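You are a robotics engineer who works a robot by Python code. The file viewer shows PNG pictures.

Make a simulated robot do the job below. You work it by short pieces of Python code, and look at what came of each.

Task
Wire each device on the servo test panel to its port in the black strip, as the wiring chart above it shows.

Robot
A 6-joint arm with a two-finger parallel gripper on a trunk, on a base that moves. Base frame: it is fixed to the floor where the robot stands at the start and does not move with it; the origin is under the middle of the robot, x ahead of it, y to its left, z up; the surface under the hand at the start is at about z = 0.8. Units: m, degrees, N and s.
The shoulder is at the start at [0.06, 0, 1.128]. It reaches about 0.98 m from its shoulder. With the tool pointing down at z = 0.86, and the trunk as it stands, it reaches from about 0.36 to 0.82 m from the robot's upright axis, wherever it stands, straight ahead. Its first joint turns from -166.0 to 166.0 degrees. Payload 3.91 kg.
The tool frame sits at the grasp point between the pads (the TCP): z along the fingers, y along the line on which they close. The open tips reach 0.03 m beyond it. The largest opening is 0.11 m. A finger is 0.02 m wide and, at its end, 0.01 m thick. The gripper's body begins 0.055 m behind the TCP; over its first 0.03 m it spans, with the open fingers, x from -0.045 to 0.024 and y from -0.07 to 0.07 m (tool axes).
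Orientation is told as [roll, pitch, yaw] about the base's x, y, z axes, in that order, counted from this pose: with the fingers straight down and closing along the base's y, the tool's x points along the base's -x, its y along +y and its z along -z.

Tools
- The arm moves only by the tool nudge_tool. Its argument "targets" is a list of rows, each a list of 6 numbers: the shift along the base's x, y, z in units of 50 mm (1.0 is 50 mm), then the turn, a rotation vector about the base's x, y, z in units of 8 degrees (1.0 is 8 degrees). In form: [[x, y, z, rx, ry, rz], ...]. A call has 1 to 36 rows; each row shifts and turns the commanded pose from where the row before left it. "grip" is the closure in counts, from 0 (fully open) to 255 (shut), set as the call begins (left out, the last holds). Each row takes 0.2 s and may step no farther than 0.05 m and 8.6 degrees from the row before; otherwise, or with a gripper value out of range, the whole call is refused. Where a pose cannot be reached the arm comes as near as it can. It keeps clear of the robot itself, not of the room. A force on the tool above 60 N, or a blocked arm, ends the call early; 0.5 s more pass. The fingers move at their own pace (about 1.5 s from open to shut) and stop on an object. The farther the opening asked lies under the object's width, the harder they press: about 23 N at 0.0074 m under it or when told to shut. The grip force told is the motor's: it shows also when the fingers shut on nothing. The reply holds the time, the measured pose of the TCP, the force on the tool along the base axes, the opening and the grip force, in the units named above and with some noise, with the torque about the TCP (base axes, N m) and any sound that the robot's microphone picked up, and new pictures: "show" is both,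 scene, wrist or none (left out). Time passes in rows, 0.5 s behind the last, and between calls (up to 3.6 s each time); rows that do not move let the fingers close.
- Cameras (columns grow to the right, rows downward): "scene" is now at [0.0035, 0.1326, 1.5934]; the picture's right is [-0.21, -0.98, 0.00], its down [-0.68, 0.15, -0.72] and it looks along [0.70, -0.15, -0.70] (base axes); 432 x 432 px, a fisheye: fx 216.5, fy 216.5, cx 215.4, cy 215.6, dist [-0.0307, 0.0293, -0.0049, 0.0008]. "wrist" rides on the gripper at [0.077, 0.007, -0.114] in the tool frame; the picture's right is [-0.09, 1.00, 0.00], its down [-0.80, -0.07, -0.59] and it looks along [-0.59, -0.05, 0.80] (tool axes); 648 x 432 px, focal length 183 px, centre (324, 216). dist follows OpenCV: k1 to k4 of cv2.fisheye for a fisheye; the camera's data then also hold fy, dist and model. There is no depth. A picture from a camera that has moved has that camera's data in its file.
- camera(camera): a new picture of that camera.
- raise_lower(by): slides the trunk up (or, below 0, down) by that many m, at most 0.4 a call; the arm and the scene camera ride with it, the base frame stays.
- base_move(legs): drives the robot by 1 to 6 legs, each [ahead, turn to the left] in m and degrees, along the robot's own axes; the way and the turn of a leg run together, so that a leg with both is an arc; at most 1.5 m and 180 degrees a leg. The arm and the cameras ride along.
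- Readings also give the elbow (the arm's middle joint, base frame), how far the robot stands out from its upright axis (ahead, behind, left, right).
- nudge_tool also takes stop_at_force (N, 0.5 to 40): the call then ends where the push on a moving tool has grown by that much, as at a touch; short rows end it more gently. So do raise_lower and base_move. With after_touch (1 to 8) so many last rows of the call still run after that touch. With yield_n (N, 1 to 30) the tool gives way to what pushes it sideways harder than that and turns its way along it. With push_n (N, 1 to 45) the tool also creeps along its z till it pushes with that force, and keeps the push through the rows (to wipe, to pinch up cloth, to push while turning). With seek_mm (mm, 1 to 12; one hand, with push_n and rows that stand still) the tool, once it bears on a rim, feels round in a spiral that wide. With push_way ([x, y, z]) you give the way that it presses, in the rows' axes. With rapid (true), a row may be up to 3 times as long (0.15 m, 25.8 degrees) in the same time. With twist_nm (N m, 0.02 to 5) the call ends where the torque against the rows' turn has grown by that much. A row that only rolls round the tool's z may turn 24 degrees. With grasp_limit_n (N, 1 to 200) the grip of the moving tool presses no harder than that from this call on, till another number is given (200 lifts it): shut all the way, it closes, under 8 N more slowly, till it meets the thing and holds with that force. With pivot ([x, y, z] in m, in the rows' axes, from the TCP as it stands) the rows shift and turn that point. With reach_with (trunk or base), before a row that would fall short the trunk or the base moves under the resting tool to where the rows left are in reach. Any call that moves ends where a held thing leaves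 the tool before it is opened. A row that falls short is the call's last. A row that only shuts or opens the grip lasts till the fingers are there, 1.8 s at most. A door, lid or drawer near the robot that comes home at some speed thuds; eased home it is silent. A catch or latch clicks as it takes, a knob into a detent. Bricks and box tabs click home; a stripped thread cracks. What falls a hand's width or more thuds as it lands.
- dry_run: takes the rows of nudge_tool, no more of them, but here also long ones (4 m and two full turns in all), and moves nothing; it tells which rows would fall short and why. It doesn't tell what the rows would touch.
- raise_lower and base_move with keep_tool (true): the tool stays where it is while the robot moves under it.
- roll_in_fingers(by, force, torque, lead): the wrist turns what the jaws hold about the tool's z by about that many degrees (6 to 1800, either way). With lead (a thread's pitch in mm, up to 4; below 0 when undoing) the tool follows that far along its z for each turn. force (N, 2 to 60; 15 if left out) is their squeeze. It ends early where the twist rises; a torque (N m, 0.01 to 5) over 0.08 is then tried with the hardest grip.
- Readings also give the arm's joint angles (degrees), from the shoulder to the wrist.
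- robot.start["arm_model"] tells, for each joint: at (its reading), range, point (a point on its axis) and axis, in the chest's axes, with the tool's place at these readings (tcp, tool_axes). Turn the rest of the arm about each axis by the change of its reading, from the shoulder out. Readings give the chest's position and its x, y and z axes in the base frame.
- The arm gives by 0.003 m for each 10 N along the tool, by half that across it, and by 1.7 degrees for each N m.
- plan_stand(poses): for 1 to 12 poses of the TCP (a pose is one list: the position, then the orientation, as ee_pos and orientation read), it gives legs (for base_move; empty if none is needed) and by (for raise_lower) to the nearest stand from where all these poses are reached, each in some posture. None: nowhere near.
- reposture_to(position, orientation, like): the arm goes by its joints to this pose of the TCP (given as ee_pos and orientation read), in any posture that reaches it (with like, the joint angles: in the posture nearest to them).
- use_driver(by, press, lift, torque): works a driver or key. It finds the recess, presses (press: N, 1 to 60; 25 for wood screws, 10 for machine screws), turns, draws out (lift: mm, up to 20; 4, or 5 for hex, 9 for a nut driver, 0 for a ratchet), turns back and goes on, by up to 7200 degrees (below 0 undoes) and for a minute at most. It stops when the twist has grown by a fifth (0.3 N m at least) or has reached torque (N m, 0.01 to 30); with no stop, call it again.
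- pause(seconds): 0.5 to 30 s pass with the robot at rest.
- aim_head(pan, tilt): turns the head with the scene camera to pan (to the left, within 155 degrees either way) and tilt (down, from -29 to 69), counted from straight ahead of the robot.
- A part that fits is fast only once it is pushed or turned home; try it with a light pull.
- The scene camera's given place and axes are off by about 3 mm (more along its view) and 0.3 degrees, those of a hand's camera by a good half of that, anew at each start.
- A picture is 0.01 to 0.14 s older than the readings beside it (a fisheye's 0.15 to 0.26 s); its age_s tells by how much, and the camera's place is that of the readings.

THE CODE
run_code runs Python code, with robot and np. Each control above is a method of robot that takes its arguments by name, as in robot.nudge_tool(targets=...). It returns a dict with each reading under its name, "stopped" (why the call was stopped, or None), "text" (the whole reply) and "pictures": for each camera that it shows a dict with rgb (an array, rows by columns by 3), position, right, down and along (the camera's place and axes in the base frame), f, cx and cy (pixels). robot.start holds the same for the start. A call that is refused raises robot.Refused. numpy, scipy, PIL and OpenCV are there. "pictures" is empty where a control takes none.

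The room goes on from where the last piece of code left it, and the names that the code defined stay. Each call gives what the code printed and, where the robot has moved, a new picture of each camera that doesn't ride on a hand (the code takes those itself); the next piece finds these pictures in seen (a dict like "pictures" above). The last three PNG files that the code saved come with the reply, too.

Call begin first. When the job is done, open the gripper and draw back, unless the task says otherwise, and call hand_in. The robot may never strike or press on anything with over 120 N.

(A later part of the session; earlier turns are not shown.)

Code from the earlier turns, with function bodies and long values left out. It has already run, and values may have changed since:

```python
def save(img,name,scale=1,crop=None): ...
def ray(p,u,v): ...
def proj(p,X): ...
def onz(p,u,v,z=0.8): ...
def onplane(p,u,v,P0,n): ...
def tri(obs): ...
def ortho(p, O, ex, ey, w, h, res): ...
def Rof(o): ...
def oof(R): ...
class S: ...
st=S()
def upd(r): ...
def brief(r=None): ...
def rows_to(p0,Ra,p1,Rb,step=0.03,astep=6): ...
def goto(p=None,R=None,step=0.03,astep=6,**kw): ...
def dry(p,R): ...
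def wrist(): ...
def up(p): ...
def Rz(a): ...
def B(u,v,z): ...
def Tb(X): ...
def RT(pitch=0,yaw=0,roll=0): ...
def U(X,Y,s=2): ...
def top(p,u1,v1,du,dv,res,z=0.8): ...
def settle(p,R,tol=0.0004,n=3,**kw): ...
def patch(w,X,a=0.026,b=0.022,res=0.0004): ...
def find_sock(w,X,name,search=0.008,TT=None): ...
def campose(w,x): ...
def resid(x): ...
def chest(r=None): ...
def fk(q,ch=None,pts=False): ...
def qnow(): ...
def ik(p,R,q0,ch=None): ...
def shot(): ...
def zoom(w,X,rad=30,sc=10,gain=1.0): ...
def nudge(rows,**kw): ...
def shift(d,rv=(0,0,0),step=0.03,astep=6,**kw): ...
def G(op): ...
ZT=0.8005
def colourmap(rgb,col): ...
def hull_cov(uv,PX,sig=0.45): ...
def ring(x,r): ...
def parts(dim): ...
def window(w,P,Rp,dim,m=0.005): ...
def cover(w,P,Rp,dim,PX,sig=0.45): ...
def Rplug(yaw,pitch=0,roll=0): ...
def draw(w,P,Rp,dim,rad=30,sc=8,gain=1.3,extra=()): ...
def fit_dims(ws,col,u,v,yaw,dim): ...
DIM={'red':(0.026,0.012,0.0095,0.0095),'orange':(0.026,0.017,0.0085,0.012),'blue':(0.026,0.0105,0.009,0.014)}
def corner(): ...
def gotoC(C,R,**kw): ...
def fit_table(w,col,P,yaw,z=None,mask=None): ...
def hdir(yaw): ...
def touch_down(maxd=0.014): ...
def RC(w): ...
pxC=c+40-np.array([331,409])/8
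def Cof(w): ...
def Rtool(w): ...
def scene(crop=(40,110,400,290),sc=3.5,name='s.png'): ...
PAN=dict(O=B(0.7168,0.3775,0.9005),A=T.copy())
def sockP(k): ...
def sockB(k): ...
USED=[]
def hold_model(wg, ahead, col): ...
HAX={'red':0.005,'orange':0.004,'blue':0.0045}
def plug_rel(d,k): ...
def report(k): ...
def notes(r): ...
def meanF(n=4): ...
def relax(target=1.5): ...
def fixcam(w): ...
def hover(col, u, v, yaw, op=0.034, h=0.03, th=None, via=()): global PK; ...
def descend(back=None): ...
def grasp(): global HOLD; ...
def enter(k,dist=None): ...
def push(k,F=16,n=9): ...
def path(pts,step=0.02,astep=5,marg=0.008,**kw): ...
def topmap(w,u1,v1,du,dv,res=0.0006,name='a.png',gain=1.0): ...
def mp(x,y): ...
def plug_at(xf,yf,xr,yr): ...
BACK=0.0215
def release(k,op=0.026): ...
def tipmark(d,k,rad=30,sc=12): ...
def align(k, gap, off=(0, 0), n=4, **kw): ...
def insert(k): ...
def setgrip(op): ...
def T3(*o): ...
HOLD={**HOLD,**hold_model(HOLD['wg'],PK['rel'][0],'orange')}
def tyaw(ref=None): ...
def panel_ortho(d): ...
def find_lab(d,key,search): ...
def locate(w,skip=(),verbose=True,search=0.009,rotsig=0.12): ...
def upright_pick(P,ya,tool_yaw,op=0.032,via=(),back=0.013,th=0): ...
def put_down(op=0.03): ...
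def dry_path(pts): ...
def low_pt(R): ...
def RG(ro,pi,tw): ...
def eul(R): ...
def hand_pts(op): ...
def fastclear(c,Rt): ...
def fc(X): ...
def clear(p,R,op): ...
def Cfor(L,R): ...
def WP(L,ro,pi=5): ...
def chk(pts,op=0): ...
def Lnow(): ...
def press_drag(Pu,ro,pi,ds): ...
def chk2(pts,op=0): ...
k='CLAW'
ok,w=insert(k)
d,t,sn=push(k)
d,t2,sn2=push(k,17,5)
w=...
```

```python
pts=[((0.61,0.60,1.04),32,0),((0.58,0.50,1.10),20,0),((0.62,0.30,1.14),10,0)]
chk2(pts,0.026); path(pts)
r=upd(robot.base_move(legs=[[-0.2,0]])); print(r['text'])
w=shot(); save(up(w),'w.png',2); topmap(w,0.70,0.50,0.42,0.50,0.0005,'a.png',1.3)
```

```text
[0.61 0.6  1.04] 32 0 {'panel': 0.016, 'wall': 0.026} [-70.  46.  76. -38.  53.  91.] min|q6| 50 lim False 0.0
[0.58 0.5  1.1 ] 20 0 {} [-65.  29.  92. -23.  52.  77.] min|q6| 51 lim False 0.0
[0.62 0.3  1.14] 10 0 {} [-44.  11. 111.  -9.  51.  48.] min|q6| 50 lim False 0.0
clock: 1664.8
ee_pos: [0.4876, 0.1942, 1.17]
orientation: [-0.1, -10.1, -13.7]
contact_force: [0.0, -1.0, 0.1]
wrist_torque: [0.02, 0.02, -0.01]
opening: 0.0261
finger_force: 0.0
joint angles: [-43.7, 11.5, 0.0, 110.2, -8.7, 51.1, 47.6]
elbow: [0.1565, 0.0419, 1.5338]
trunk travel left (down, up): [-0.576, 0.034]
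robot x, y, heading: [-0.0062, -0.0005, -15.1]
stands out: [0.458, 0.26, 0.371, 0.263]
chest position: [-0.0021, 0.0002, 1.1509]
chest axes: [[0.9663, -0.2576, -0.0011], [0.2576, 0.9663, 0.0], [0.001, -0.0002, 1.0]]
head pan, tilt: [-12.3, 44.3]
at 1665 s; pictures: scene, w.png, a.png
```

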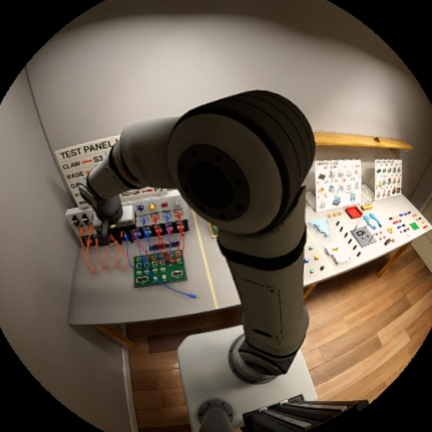

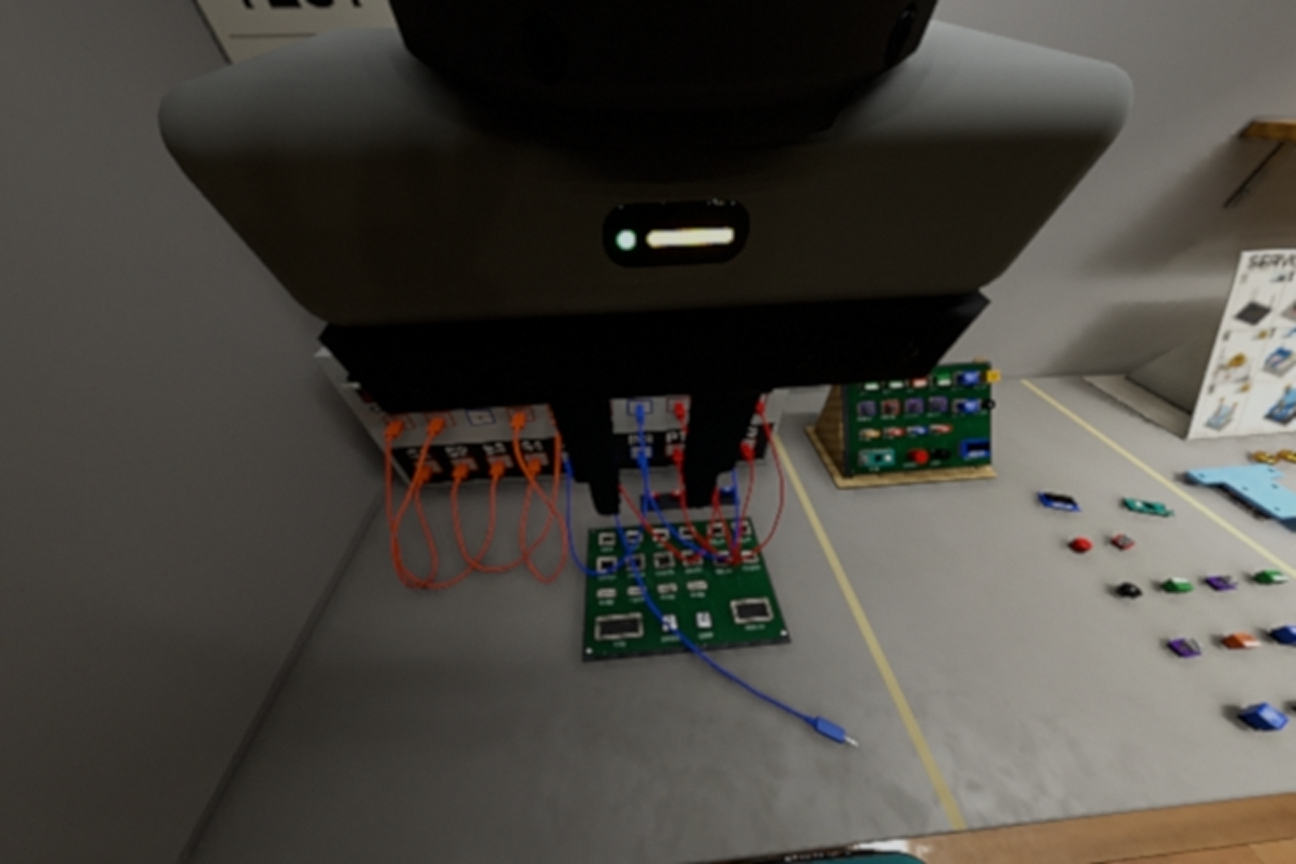

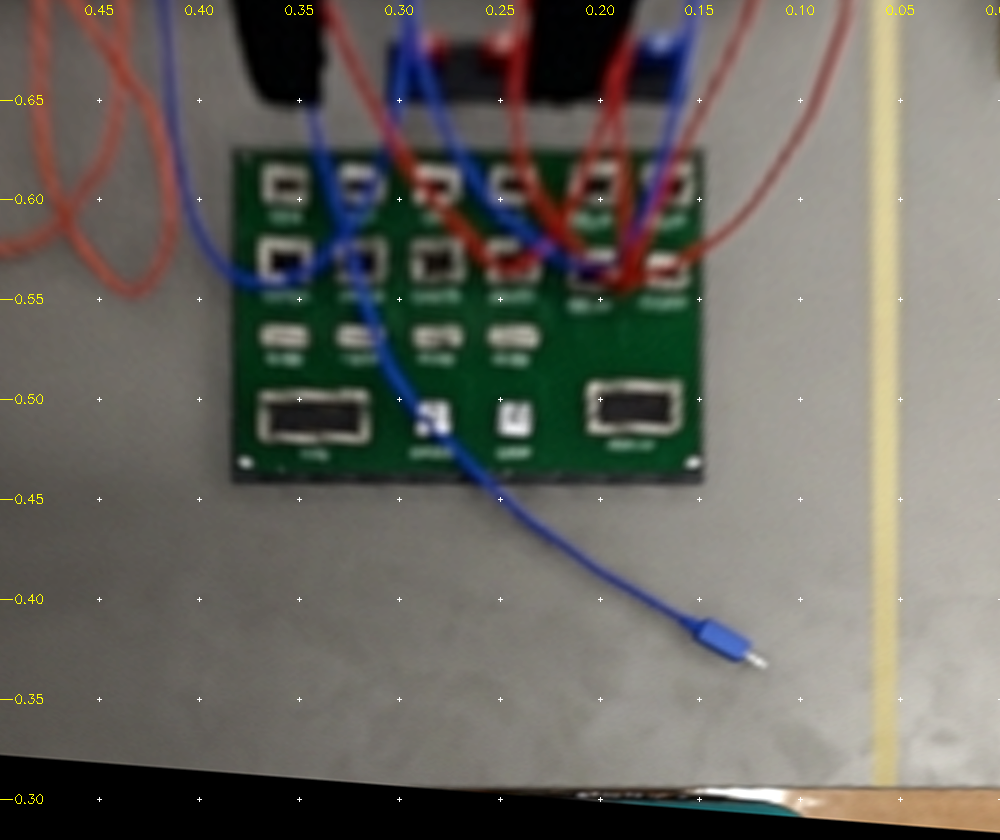

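```python
u,v,ya=plug_at(746,653,700,627); print(u,v,ya, DIM, HAX, BACK)
path([((0.40,0.16,0.98),0,-30),((0.385,0.14,0.89),0,-60)],grip=G(0.034))
w=shot(); ims=[]
for col in ('blue','blue_s'):
    P,y_,e=fit_table(w,col,B(u,v,ZT+0.004),ya); print(col,np.round(Tb(P),4),y_,e); ims.append(draw(w,P,Rplug(y_),DIM[col],rad=30,sc=10,gain=1.5))
save(np.hstack(ims),'a.png')
Pt=Tb(P); ya=y_; Cc=Tb(P-hdir(ya)*BACK); k='GATE'; kv=Tb(sockB(k))
via=[((0.385,0.14,0.90),10,-100),((0.385,0.14,0.88),30,ya)]
carry2=[((0.42,0.18,0.88),38,ya),((0.47,0.25,0.96),25,-80),((0.51,0.36,1.0),20,-30),((0.56,0.47,1.0),28,0),((0.61,0.515,0.97),38,0),((0.65,kv[1],kv[2]-0.002),42,0),((0.705,kv[1],kv[2]-0.002),42,0)]
chk2(via+[((Cc[0],Cc[1],0.86),42,ya),((Cc[0],Cc[1],0.801),42,ya)]+carry2,0.034)
```

```text
0.37349999999999994 0.127 -119.4758890032458 {'red': (0.0255, 0.0122, 0.0092, 0.0095), 'orange': (0.0255, 0.0155, 0.0072, 0.012), 'blue': (0.025, 0.011, 0.009, 0.015), 'blue_s': (0.025, 0.009, 0.0115, 0.015)} {'red': 0.0042, 'orange': 0.0031, 'blue': 0.0036, 'blue_s': 0.0051} 0.0215
blue [0.373  0.127  0.8047] -118.6470726687001 0.09350497497171464
blue_s [0.3728 0.1277 0.8059] -119.43744732618629 0.12497522981113512
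[0.385 0.14  0.9  ] 10 -100 {} [-28.  30. 133. -20.  24. 146.] min|q6| 13 lim False 0.0
[0.385 0.14  0.88 ] 30 -119.43744732618629 {} [-33.  41. 120. -19.  47. 168.] min|q6| 28 lim False 0.0
[0.383 0.146 0.86 ] 42 -119.43744732618629 {} [-36.  50. 111. -20.  60. 171.] min|q6| 51 lim False 0.0
[0.383 0.146 0.801] 42 -119.43744732618629 {'table': 0.043} [-36.  58. 108. -21.  55. 172.] min|q6| 55 lim True 0.0
[0.42 0.18 0.88] 38 -119.43744732618629 {} [-36.  49. 105. -17.  63. 167.] min|q6| 57 lim False 0.0
[0.47 0.25 0.96] 25 -80 {} [-41.  37. 106. -27.  54. 140.] min|q6| 54 lim False 0.0
[0.51 0.36 1.  ] 20 -30 {} [-46.  36.  98. -28.  44.  95.] min|q6| 44 lim False 0.0
[0.56 0.47 1.  ] 28 0 {} [-50.  44.  84. -35.  38.  75.] min|q6| 38 lim False 0.0
[0.61  0.515 0.97 ] 38 0 {} [-52.  54.  73. -51.  38.  88.] min|q6| 38 lim False 0.0
[0.65  0.515 0.941] 42 0 {} [-50.  60.  68. -58.  37.  93.] min|q6| 37 lim False 0.0
[0.705 0.515 0.941] 42 0 {'panel': 0.003} [-47.  66.  55. -50.  39.  81.] min|q6| 37 lim False 0.0
at 1670 s; pictures: scene, a.png
```

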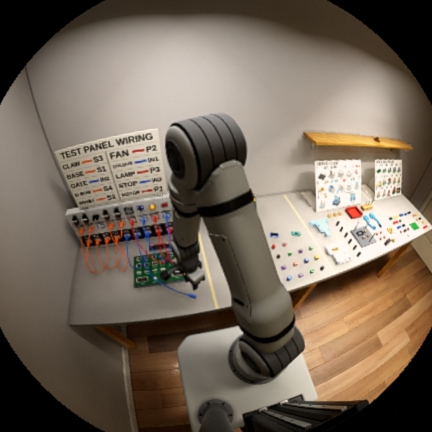

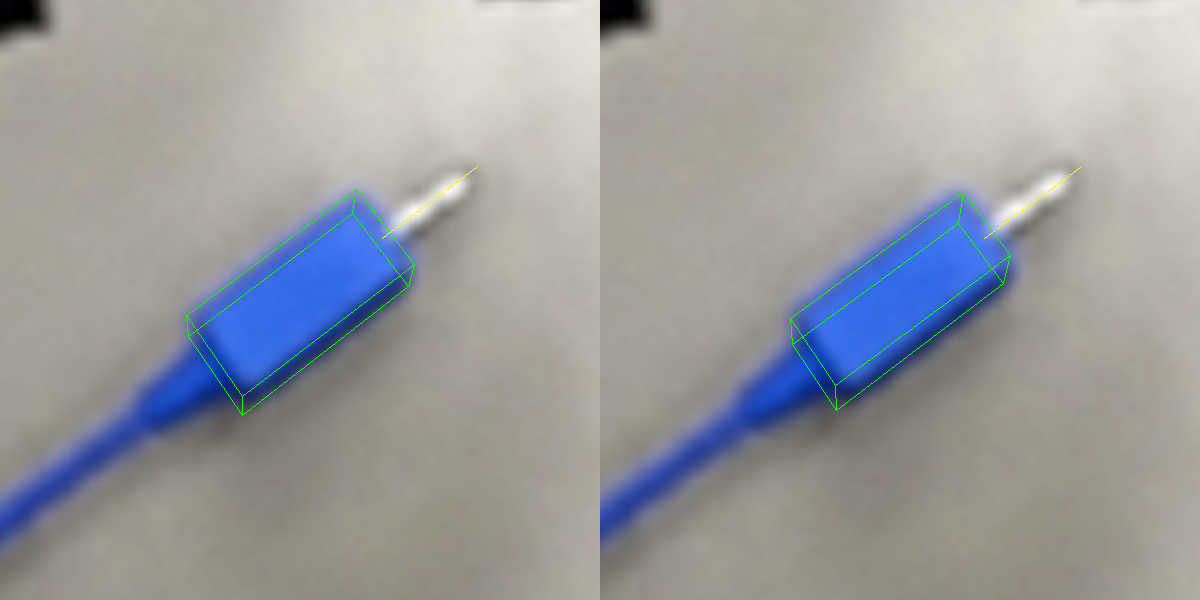

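```python
P,ya,e=fit_table(w,'blue',B(u,v,ZT+0.004),ya)
im=upright_pick(P,ya,ya,op=0.032); save(im,'a.png')
path([((0.395,0.14,0.815),0,-88)],step=0.008,astep=4)
put_down(0.032); w=shot(); ims=[]
for col in ('blue_s','blue'):
    P,ya,e=fit_table(w,col,B(0.394,0.117,ZT+0.004),-97); print(col,np.round(Tb(P),4),ya,e); ims.append(draw(w,P,Rplug(ya),DIM[col],rad=30,sc=10,gain=1.5))
save(np.hstack(ims),'b.png')
Pt=Tb(P); Cc=Tb(P-hdir(ya)*BACK)
via=[((Cc[0],Cc[1],0.88),15,ya),((Cc[0],Cc[1],0.87),30,ya)]
chk2(via+[((Cc[0],Cc[1],0.86),42,ya),((Cc[0],Cc[1],0.801),42,ya)],0.034)
```

```text
touch [0.3862 0.1472 0.8008]
t 1680.7 pos [0.4035, 0.0421, 0.8299] ori [0.0, -0.5, -132.6] F [0.3, -0.4, 0.2] T [0.02, -0.03, -0.01] open 0.011 gf 23.3 stop None
touch [0.3979 0.14   0.7999]
blue_s [0.3957 0.1214 0.8059] -106.09406750680128 0.1505303573507917
blue [0.3957 0.1201 0.8047] -105.29556633498932 0.14347613092228956
[0.401 0.141 0.88 ] 15 -105.29556633498932 {} [-29.  36. 128. -23.  29. 155.] min|q6| 10 lim False 0.0
[0.401 0.141 0.87 ] 30 -105.29556633498932 {} [-34.  43. 120. -28.  45. 163.] min|q6| 34 lim False 0.0
[0.401 0.141 0.86 ] 42 -105.29556633498932 {} [-38.  49. 113. -29.  57. 167.] min|q6| 49 lim False 0.0
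[0.401 0.141 0.801] 42 -105.29556633498932 {'table': 0.043} [-38.  57. 109. -31.  53. 170.] min|q6| 53 lim False 0.0
at 1692 s; pictures: scene, a.png, b.png
```

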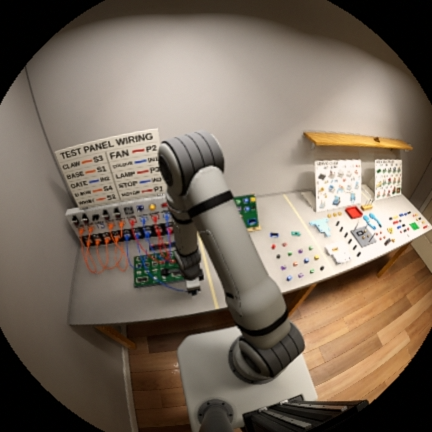

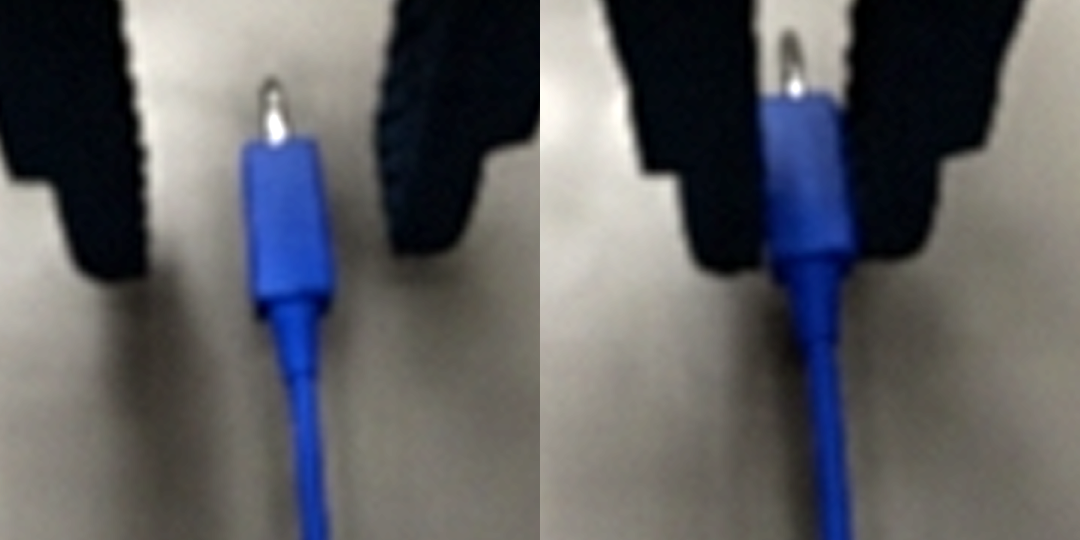

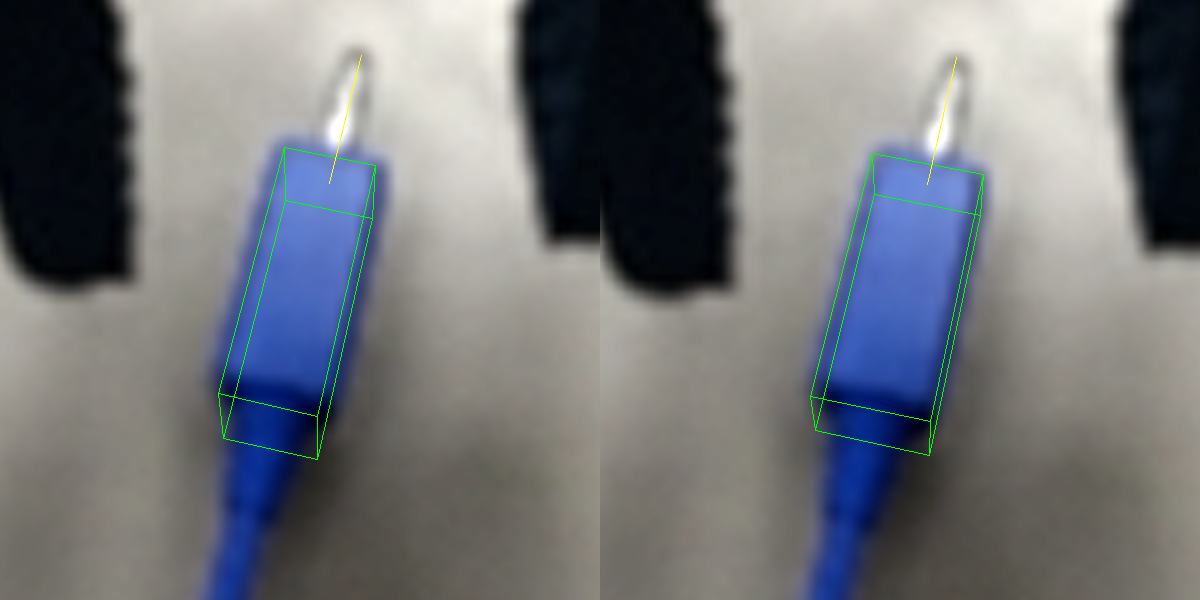

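```python
print(robot.start['arm_model'] if False else [ (j['range']) for j in robot.start['arm_model']['joints']] if 'joints' in robot.start['arm_model'] else robot.start['arm_model'].keys())
path([((0.42,0.15,1.06),5,-88)])
r=upd(robot.raise_lower(by=-0.12)); brief(); print(st.r['chest position'], np.round(Tb(corner()),3))
carry2=[((0.43,0.18,0.88),38,ya),((0.47,0.25,0.96),25,-80),((0.51,0.36,1.0),20,-30),((0.56,0.47,1.0),22,0),((0.61,0.515,0.97),38,0),((0.65,kv[1],kv[2]-0.002),42,0),((0.705,kv[1],kv[2]-0.002),42,0)]
chk2(via+[((Cc[0],Cc[1],0.86),42,ya),((Cc[0],Cc[1],0.801),42,ya)]+carry2,0.034)
```

```text
dict_keys(['at', 'range', 'point', 'axis', 'slides', 'tcp', 'tool_axes'])
t 1696.4 pos [0.441, 0.0336, 0.9718] ori [-0.1, -4.6, -102.2] F [0.3, -0.3, 0.4] T [0.0, -0.01, -0.01] open 0.0319 gf 0.0 stop None
[-0.0036, 0.0017, 1.0328] [0.419 0.147 0.941]
[0.401 0.141 0.88 ] 15 -105.29556633498932 {} [-29.  20. 127. -15.  45. 145.] min|q6| 45 lim False 0.0
[0.401 0.141 0.87 ] 30 -105.29556633498932 {} [-34.  27. 120. -23.  58. 155.] min|q6| 48 lim False 0.0
[0.401 0.141 0.86 ] 42 -105.29556633498932 {} [-37.  35. 115. -26.  68. 160.] min|q6| 61 lim False 0.0
[0.401 0.141 0.801] 42 -105.29556633498932 {'table': 0.043} [-37.  42. 114. -28.  62. 164.] min|q6| 62 lim False 0.0
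[0.43 0.18 0.88] 38 -105.29556633498932 {} [-38.  35. 108. -23.  71. 157.] min|q6| 64 lim False 0.0
[0.47 0.25 0.96] 25 -80 {} [-41.  26. 102. -23.  67. 133.] min|q6| 67 lim False 0.0
[0.51 0.36 1.  ] 20 -30 {} [-46.  27.  92. -23.  58.  87.] min|q6| 58 lim False 0.0
[0.56 0.47 1.  ] 22 0 {} [-49.  38.  74. -20.  55.  58.] min|q6| 55 lim False 0.0
[0.61  0.515 0.97 ] 38 0 {} [-52.  46.  70. -41.  47.  75.] min|q6| 47 lim False 0.0
[0.65  0.515 0.941] 42 0 {} [-50.  51.  66. -48.  43.  79.] min|q6| 43 lim False 0.0
[0.705 0.515 0.941] 42 0 {'panel': 0.003} [-47.  57.  53. -42.  46.  70.] min|q6| 44 lim False 0.0
at 1696 s; pictures: scene
```

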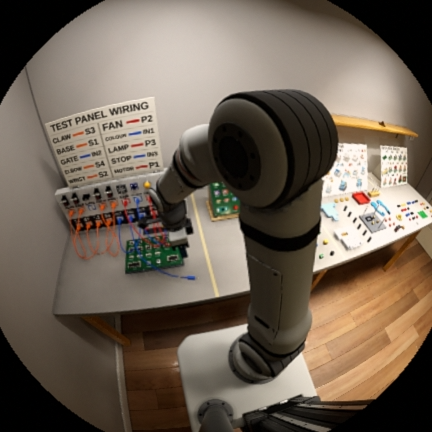

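```python
print(robot.start['arm_model']['range'])
print(dry_path(via+[((Cc[0],Cc[1],0.86),42,ya),((Cc[0],Cc[1],0.801),42,ya)]))
setgrip(0.032)
w=hover('blue',Pt[0],Pt[1],ya,op=0.032,via=via); save(PK['im'],'c.png')
w=descend(); save(PK['im2'],'b.png')
im=grasp(); save(im,'a.png')
```

```text
[[-164.0, 164.0], [-84.0, 118.0], [0.0, 0.0], [2.0, 147.0], [-164.0, 164.0], [-115.0, 115.0], [-172.0, 172.0]]
every row is in reach
plug [0.3939 0.1165 0.8047] -105.9 res 0.13 q [-37.9, 38.4, 0.0, 114.3, -26.9, 65.4, 161.8]
 touch z 0.8003 rel mm [23.3  0.7  4.2] yaw -0.8 res 0.144
t 1708.1 pos [0.428, 0.0485, 0.8479] ori [-0.2, -41.9, -119.5] F [0.1, 0.4, 0.3] T [-0.02, -0.01, 0.01] open 0.0107 gf 22.8 stop None
at 1708 s; pictures: scene, c.png, b.png, a.png
```

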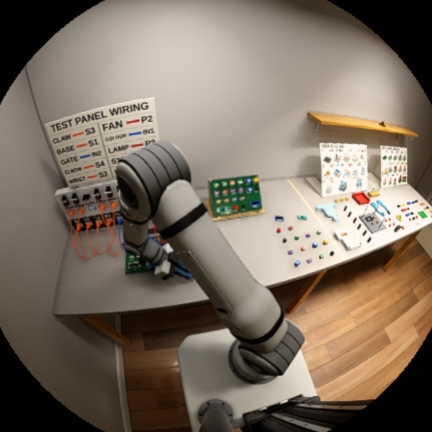

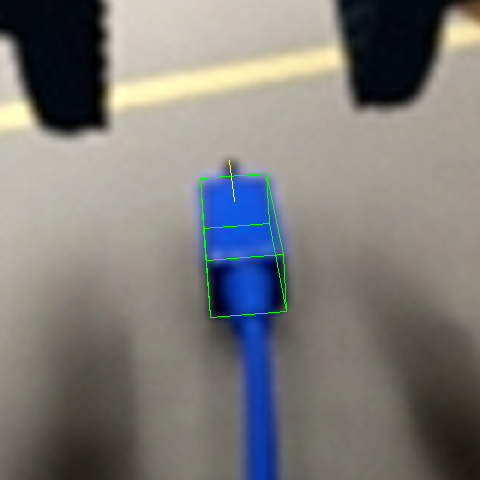

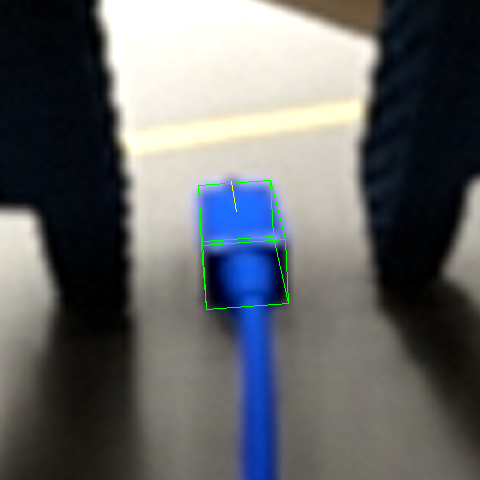

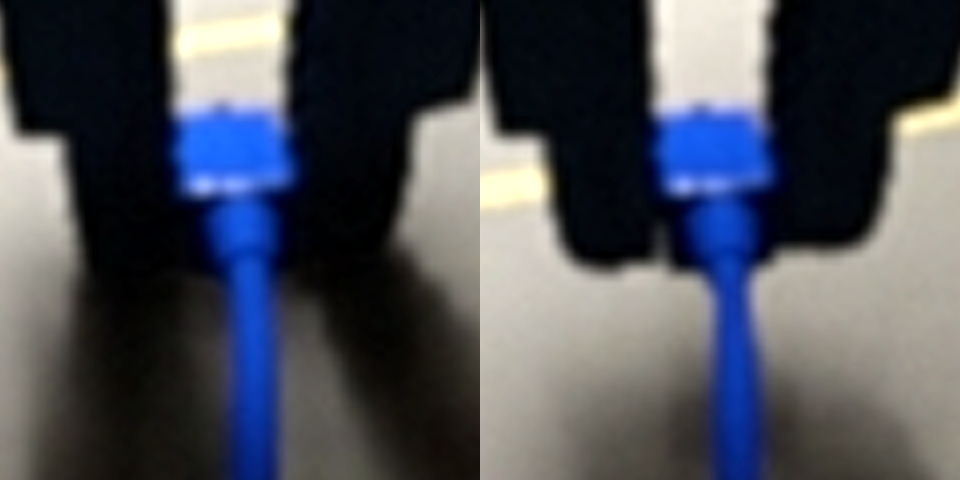

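```python
path(carry2[:3],step=0.008,astep=3,stop_at_force=4); w=shot(); brief(); save(up(w),'w1.png',2)
path(carry2[3:4],step=0.008,astep=3,stop_at_force=3); w=shot(); brief(); print(st.r['mean force']); save(up(w),'w.png',2)
scene((30,150,230,300),5,'s.png')
```

```text
t 1721.9 pos [0.5809, 0.2262, 1.0331] ori [-0.1, -20.3, -44.2] F [-0.4, 0.4, -0.2] T [0.01, -0.03, -0.01] open 0.0107 gf 23.1 stop None
t 1727.7 pos [0.6546, 0.3208, 1.0316] ori [0.2, -22.0, -14.2] F [-0.1, -0.8, -0.7] T [0.02, 0.02, 0.01] open 0.0107 gf 22.8 stop None
[0.08, -0.18, -0.27]
at 1728 s; pictures: scene, w1.png, w.png, s.png
```

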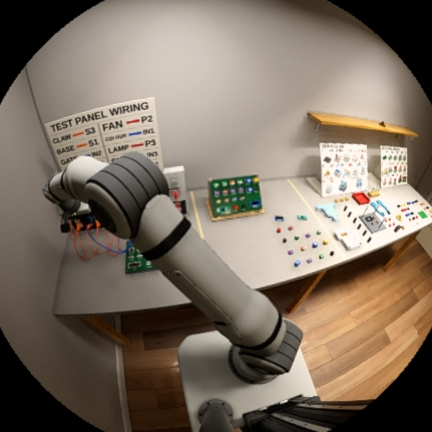

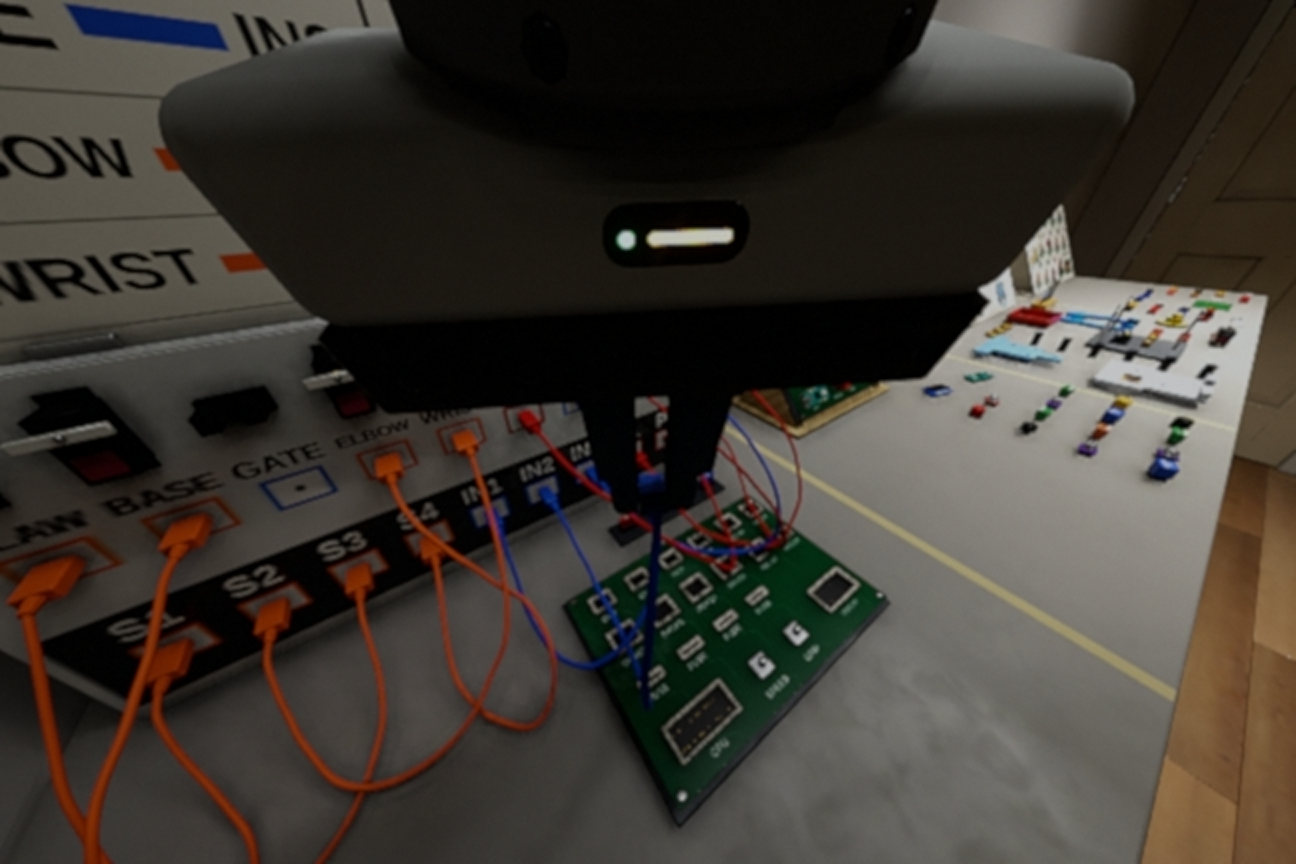

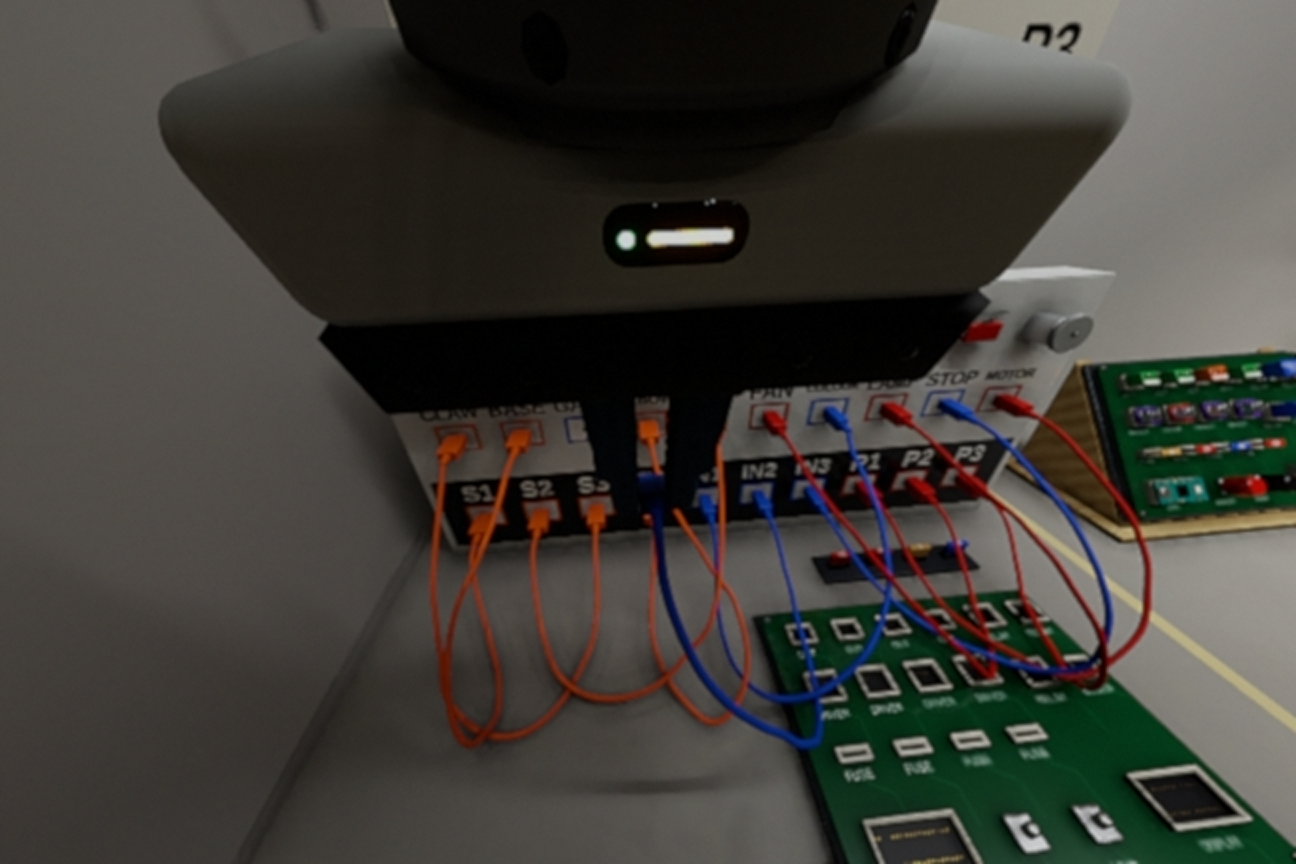

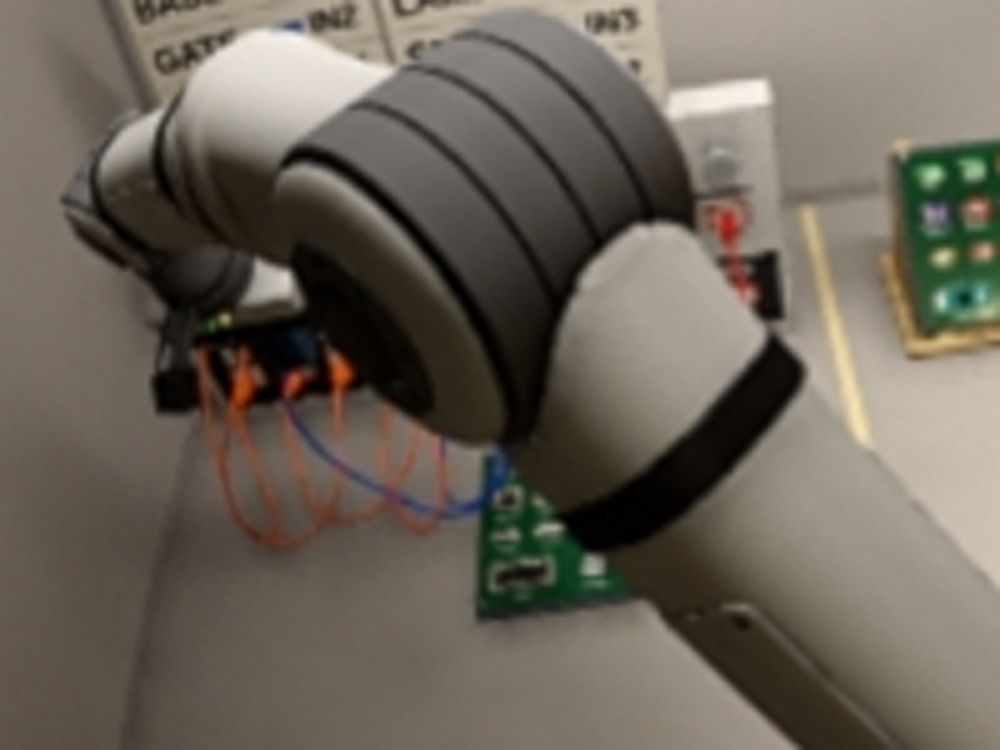

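```python
path(carry2[4:6],step=0.008,astep=3,stop_at_force=3)
d=align(k,0.003,(0.0003,0.0001))
w=shot(); d=locate(w,skip=USED+[k]); print(plug_rel(d,k)[:2], st.r['mean force']); save(up(w),'w.png',2); save(tipmark(d,k),'b.png')
save(np.hstack([zoom(HOLD['wl'],pxC+[0,3],30,8,1.6),zoom(w,pxC+[0,3],30,8,2.0)]),'a.png')
```

```text
locate n 13 err 0.09 0.24 shift mm [-0.4 -0.5 -1. ] rot [-0.06  0.02 -0.02]
 tip [-40.44  -2.17   1.01] ang [ 0.01  0.12 -0.01]
 tip [-9.21  1.06  1.16] est [-9.21  1.06  1.16] ang [-0.    0.14 -0.  ]
 tip [-6.49  0.57 -0.06] est [-6.74  0.43  0.02] ang [-0.01  0.13 -0.01]
 tip [-4.07  0.28  0.2 ] est [-4.69  0.29  0.13] ang [-0.01  0.14 -0.  ]
 tip [-2.33  0.31 -0.39] est [-2.83  0.3  -0.02] ang [-0.    0.14 -0.  ]
locate n 12 err 0.06 0.17 shift mm [-0.7 -1.  -0.8] rot [-0.03  0.11 -0.08]
(array([-0.0023,  0.0003, -0.0005]), array([-0.0058,  0.1385, -0.0033])) [0.29, 0.04, -0.54]
at 1739 s; pictures: scene, w.png, b.png, a.png
```

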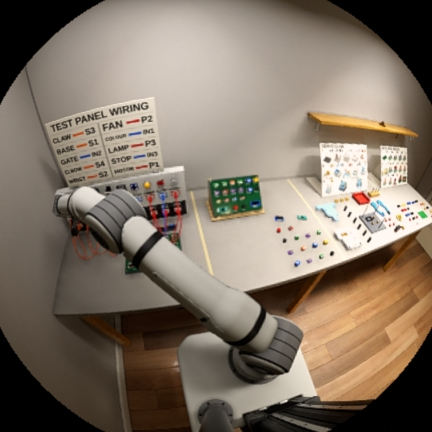

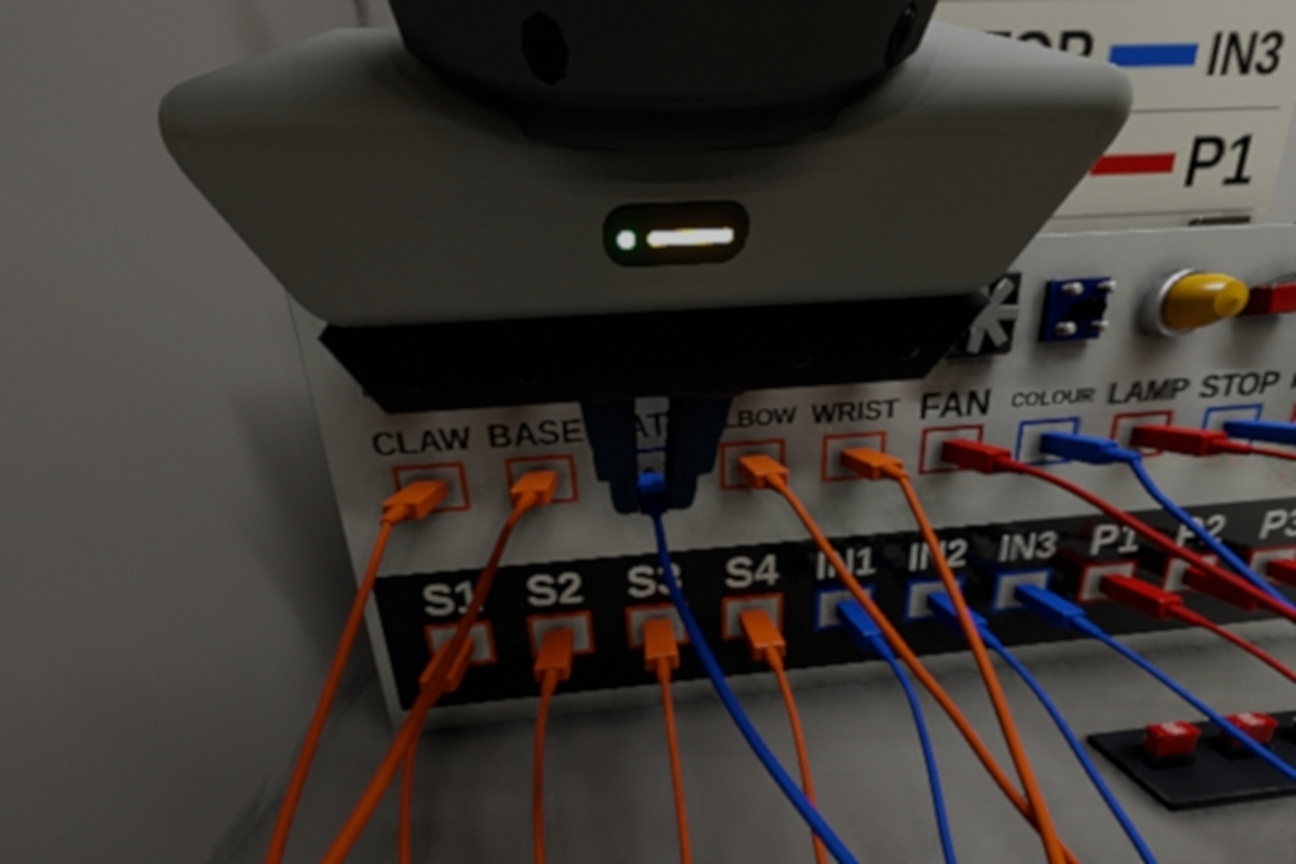

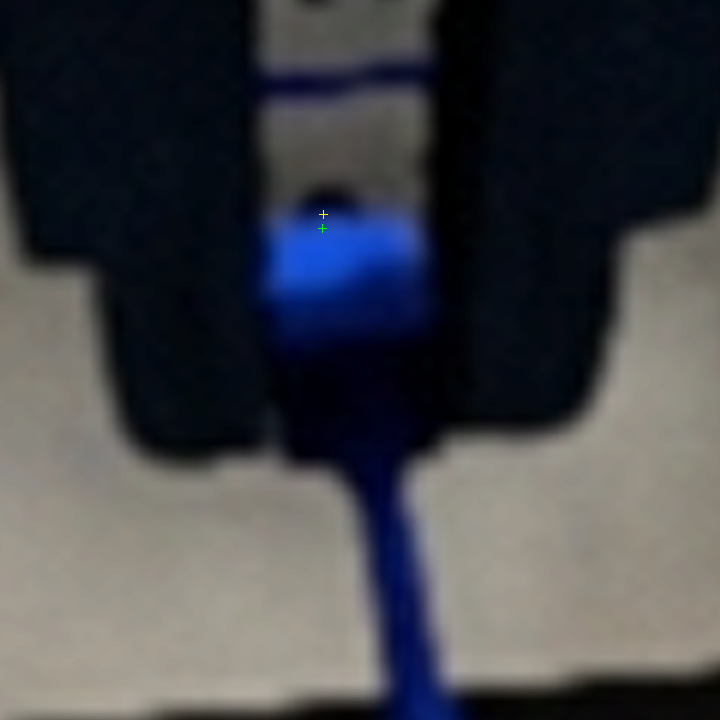

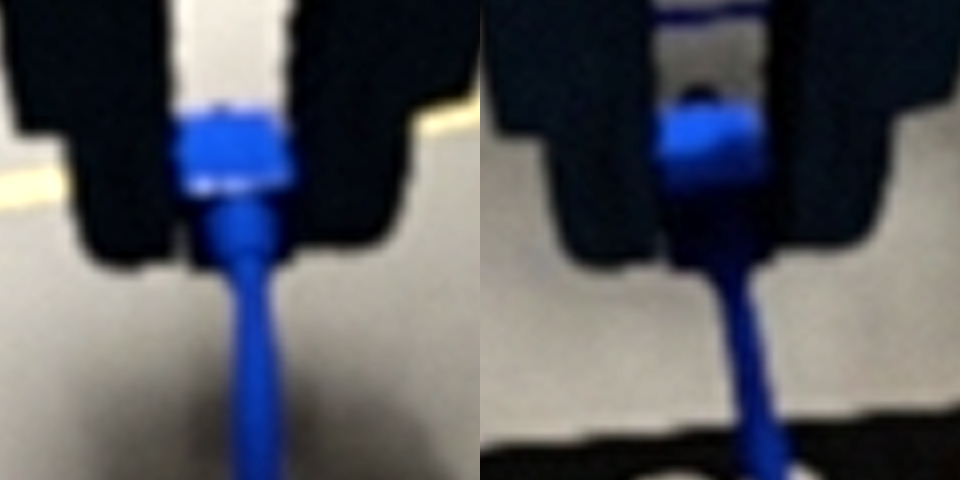

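```python
shift([0,0,0.0003])
ok,w=insert(k); print(ok); save(up(w),'w.png',2); save(zoom(w,sockB(k),50,8,1.6),'a.png'); brief()
```

```text
["stopped in row 20: the force on the tool changed by as much as was asked; the commanded pose now lies on the row's line, as far along as the tool got"] F [-0.6  0.4  0. ]
 tip [7.36 0.14 0.17] ang [ 0.03 -0.08 -0.04] F [-0.5 -0.4  1.1] open 0.0107
['heard: snap'] F [-17.   -1.    1.3]
 tip [12.96  0.15  0.01] ang [-0.14  0.61 -0.08] F [-16.1  -2.2   1.5] open 0.0107
[] F [-17.7  -1.6   2.5]
 tip [12.97  0.13 -0.09] ang [-0.12  0.75 -0.08] F [-18.6  -1.9   1.6] open 0.0107
C to panel [-25.4   0.2  -3.2]
 tip [13.02  0.01 -0.11] ang [-0.12  0.02  0.06] F [ 2.9 -0.5  1.5] open 0.0107
[] F [-0.6  1.   0.3]
True
t 1760.5 pos [0.766, 0.3391, 0.9954] ori [-0.1, -42.0, -13.8] F [0.2, -0.5, 0.7] T [0.02, 0.0, -0.01] open 0.0261 gf 0.0 stop None
at 1761 s; pictures: scene, w.png, a.png
```

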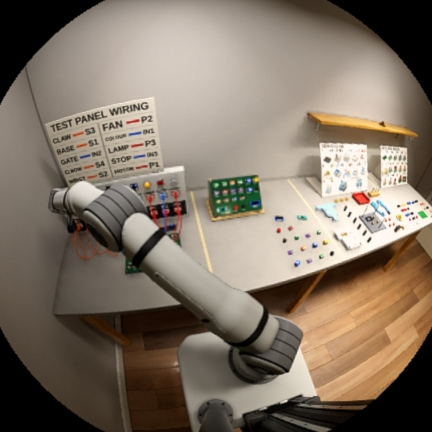

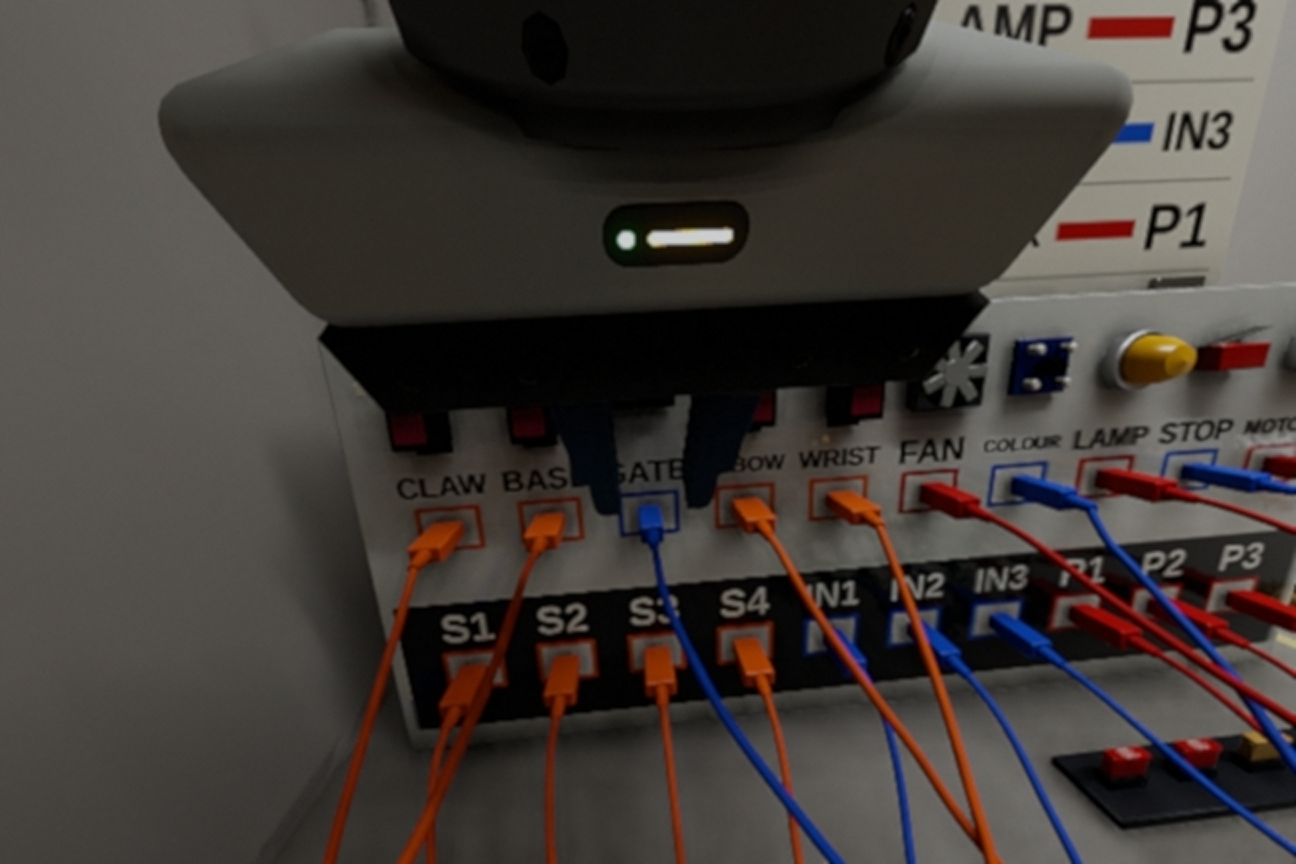

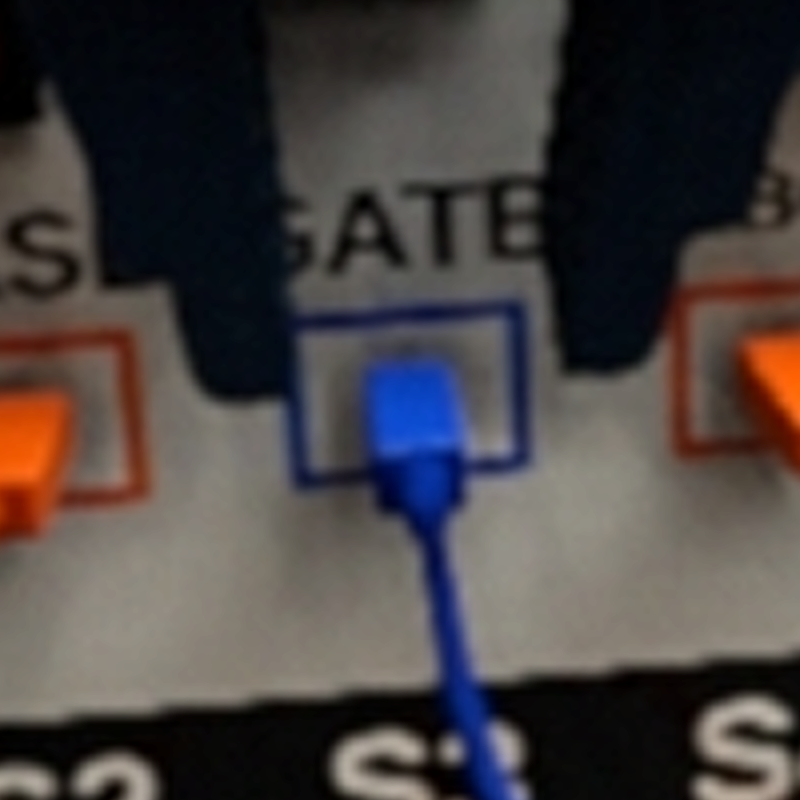

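```python
path([((0.60,0.50,1.03),30,0)],grip=G(0.03))
path([((0.57,0.50,1.03),28,0)],grip=0)
W=[]
for v in (0.53,0.37,0.20):
    path([((0.58,v,1.02),28,0)],grip=0); w=shot(); W.append(w)
for i,w in enumerate(W):
    im=np.clip(up(w).astype(np.float32)*1.5,0,255).astype(np.uint8)
    save(im[170:432,100:550],f'v{i}.png',3)
```

```text
at 1770 s; pictures: scene, v0.png, v1.png, v2.png
```

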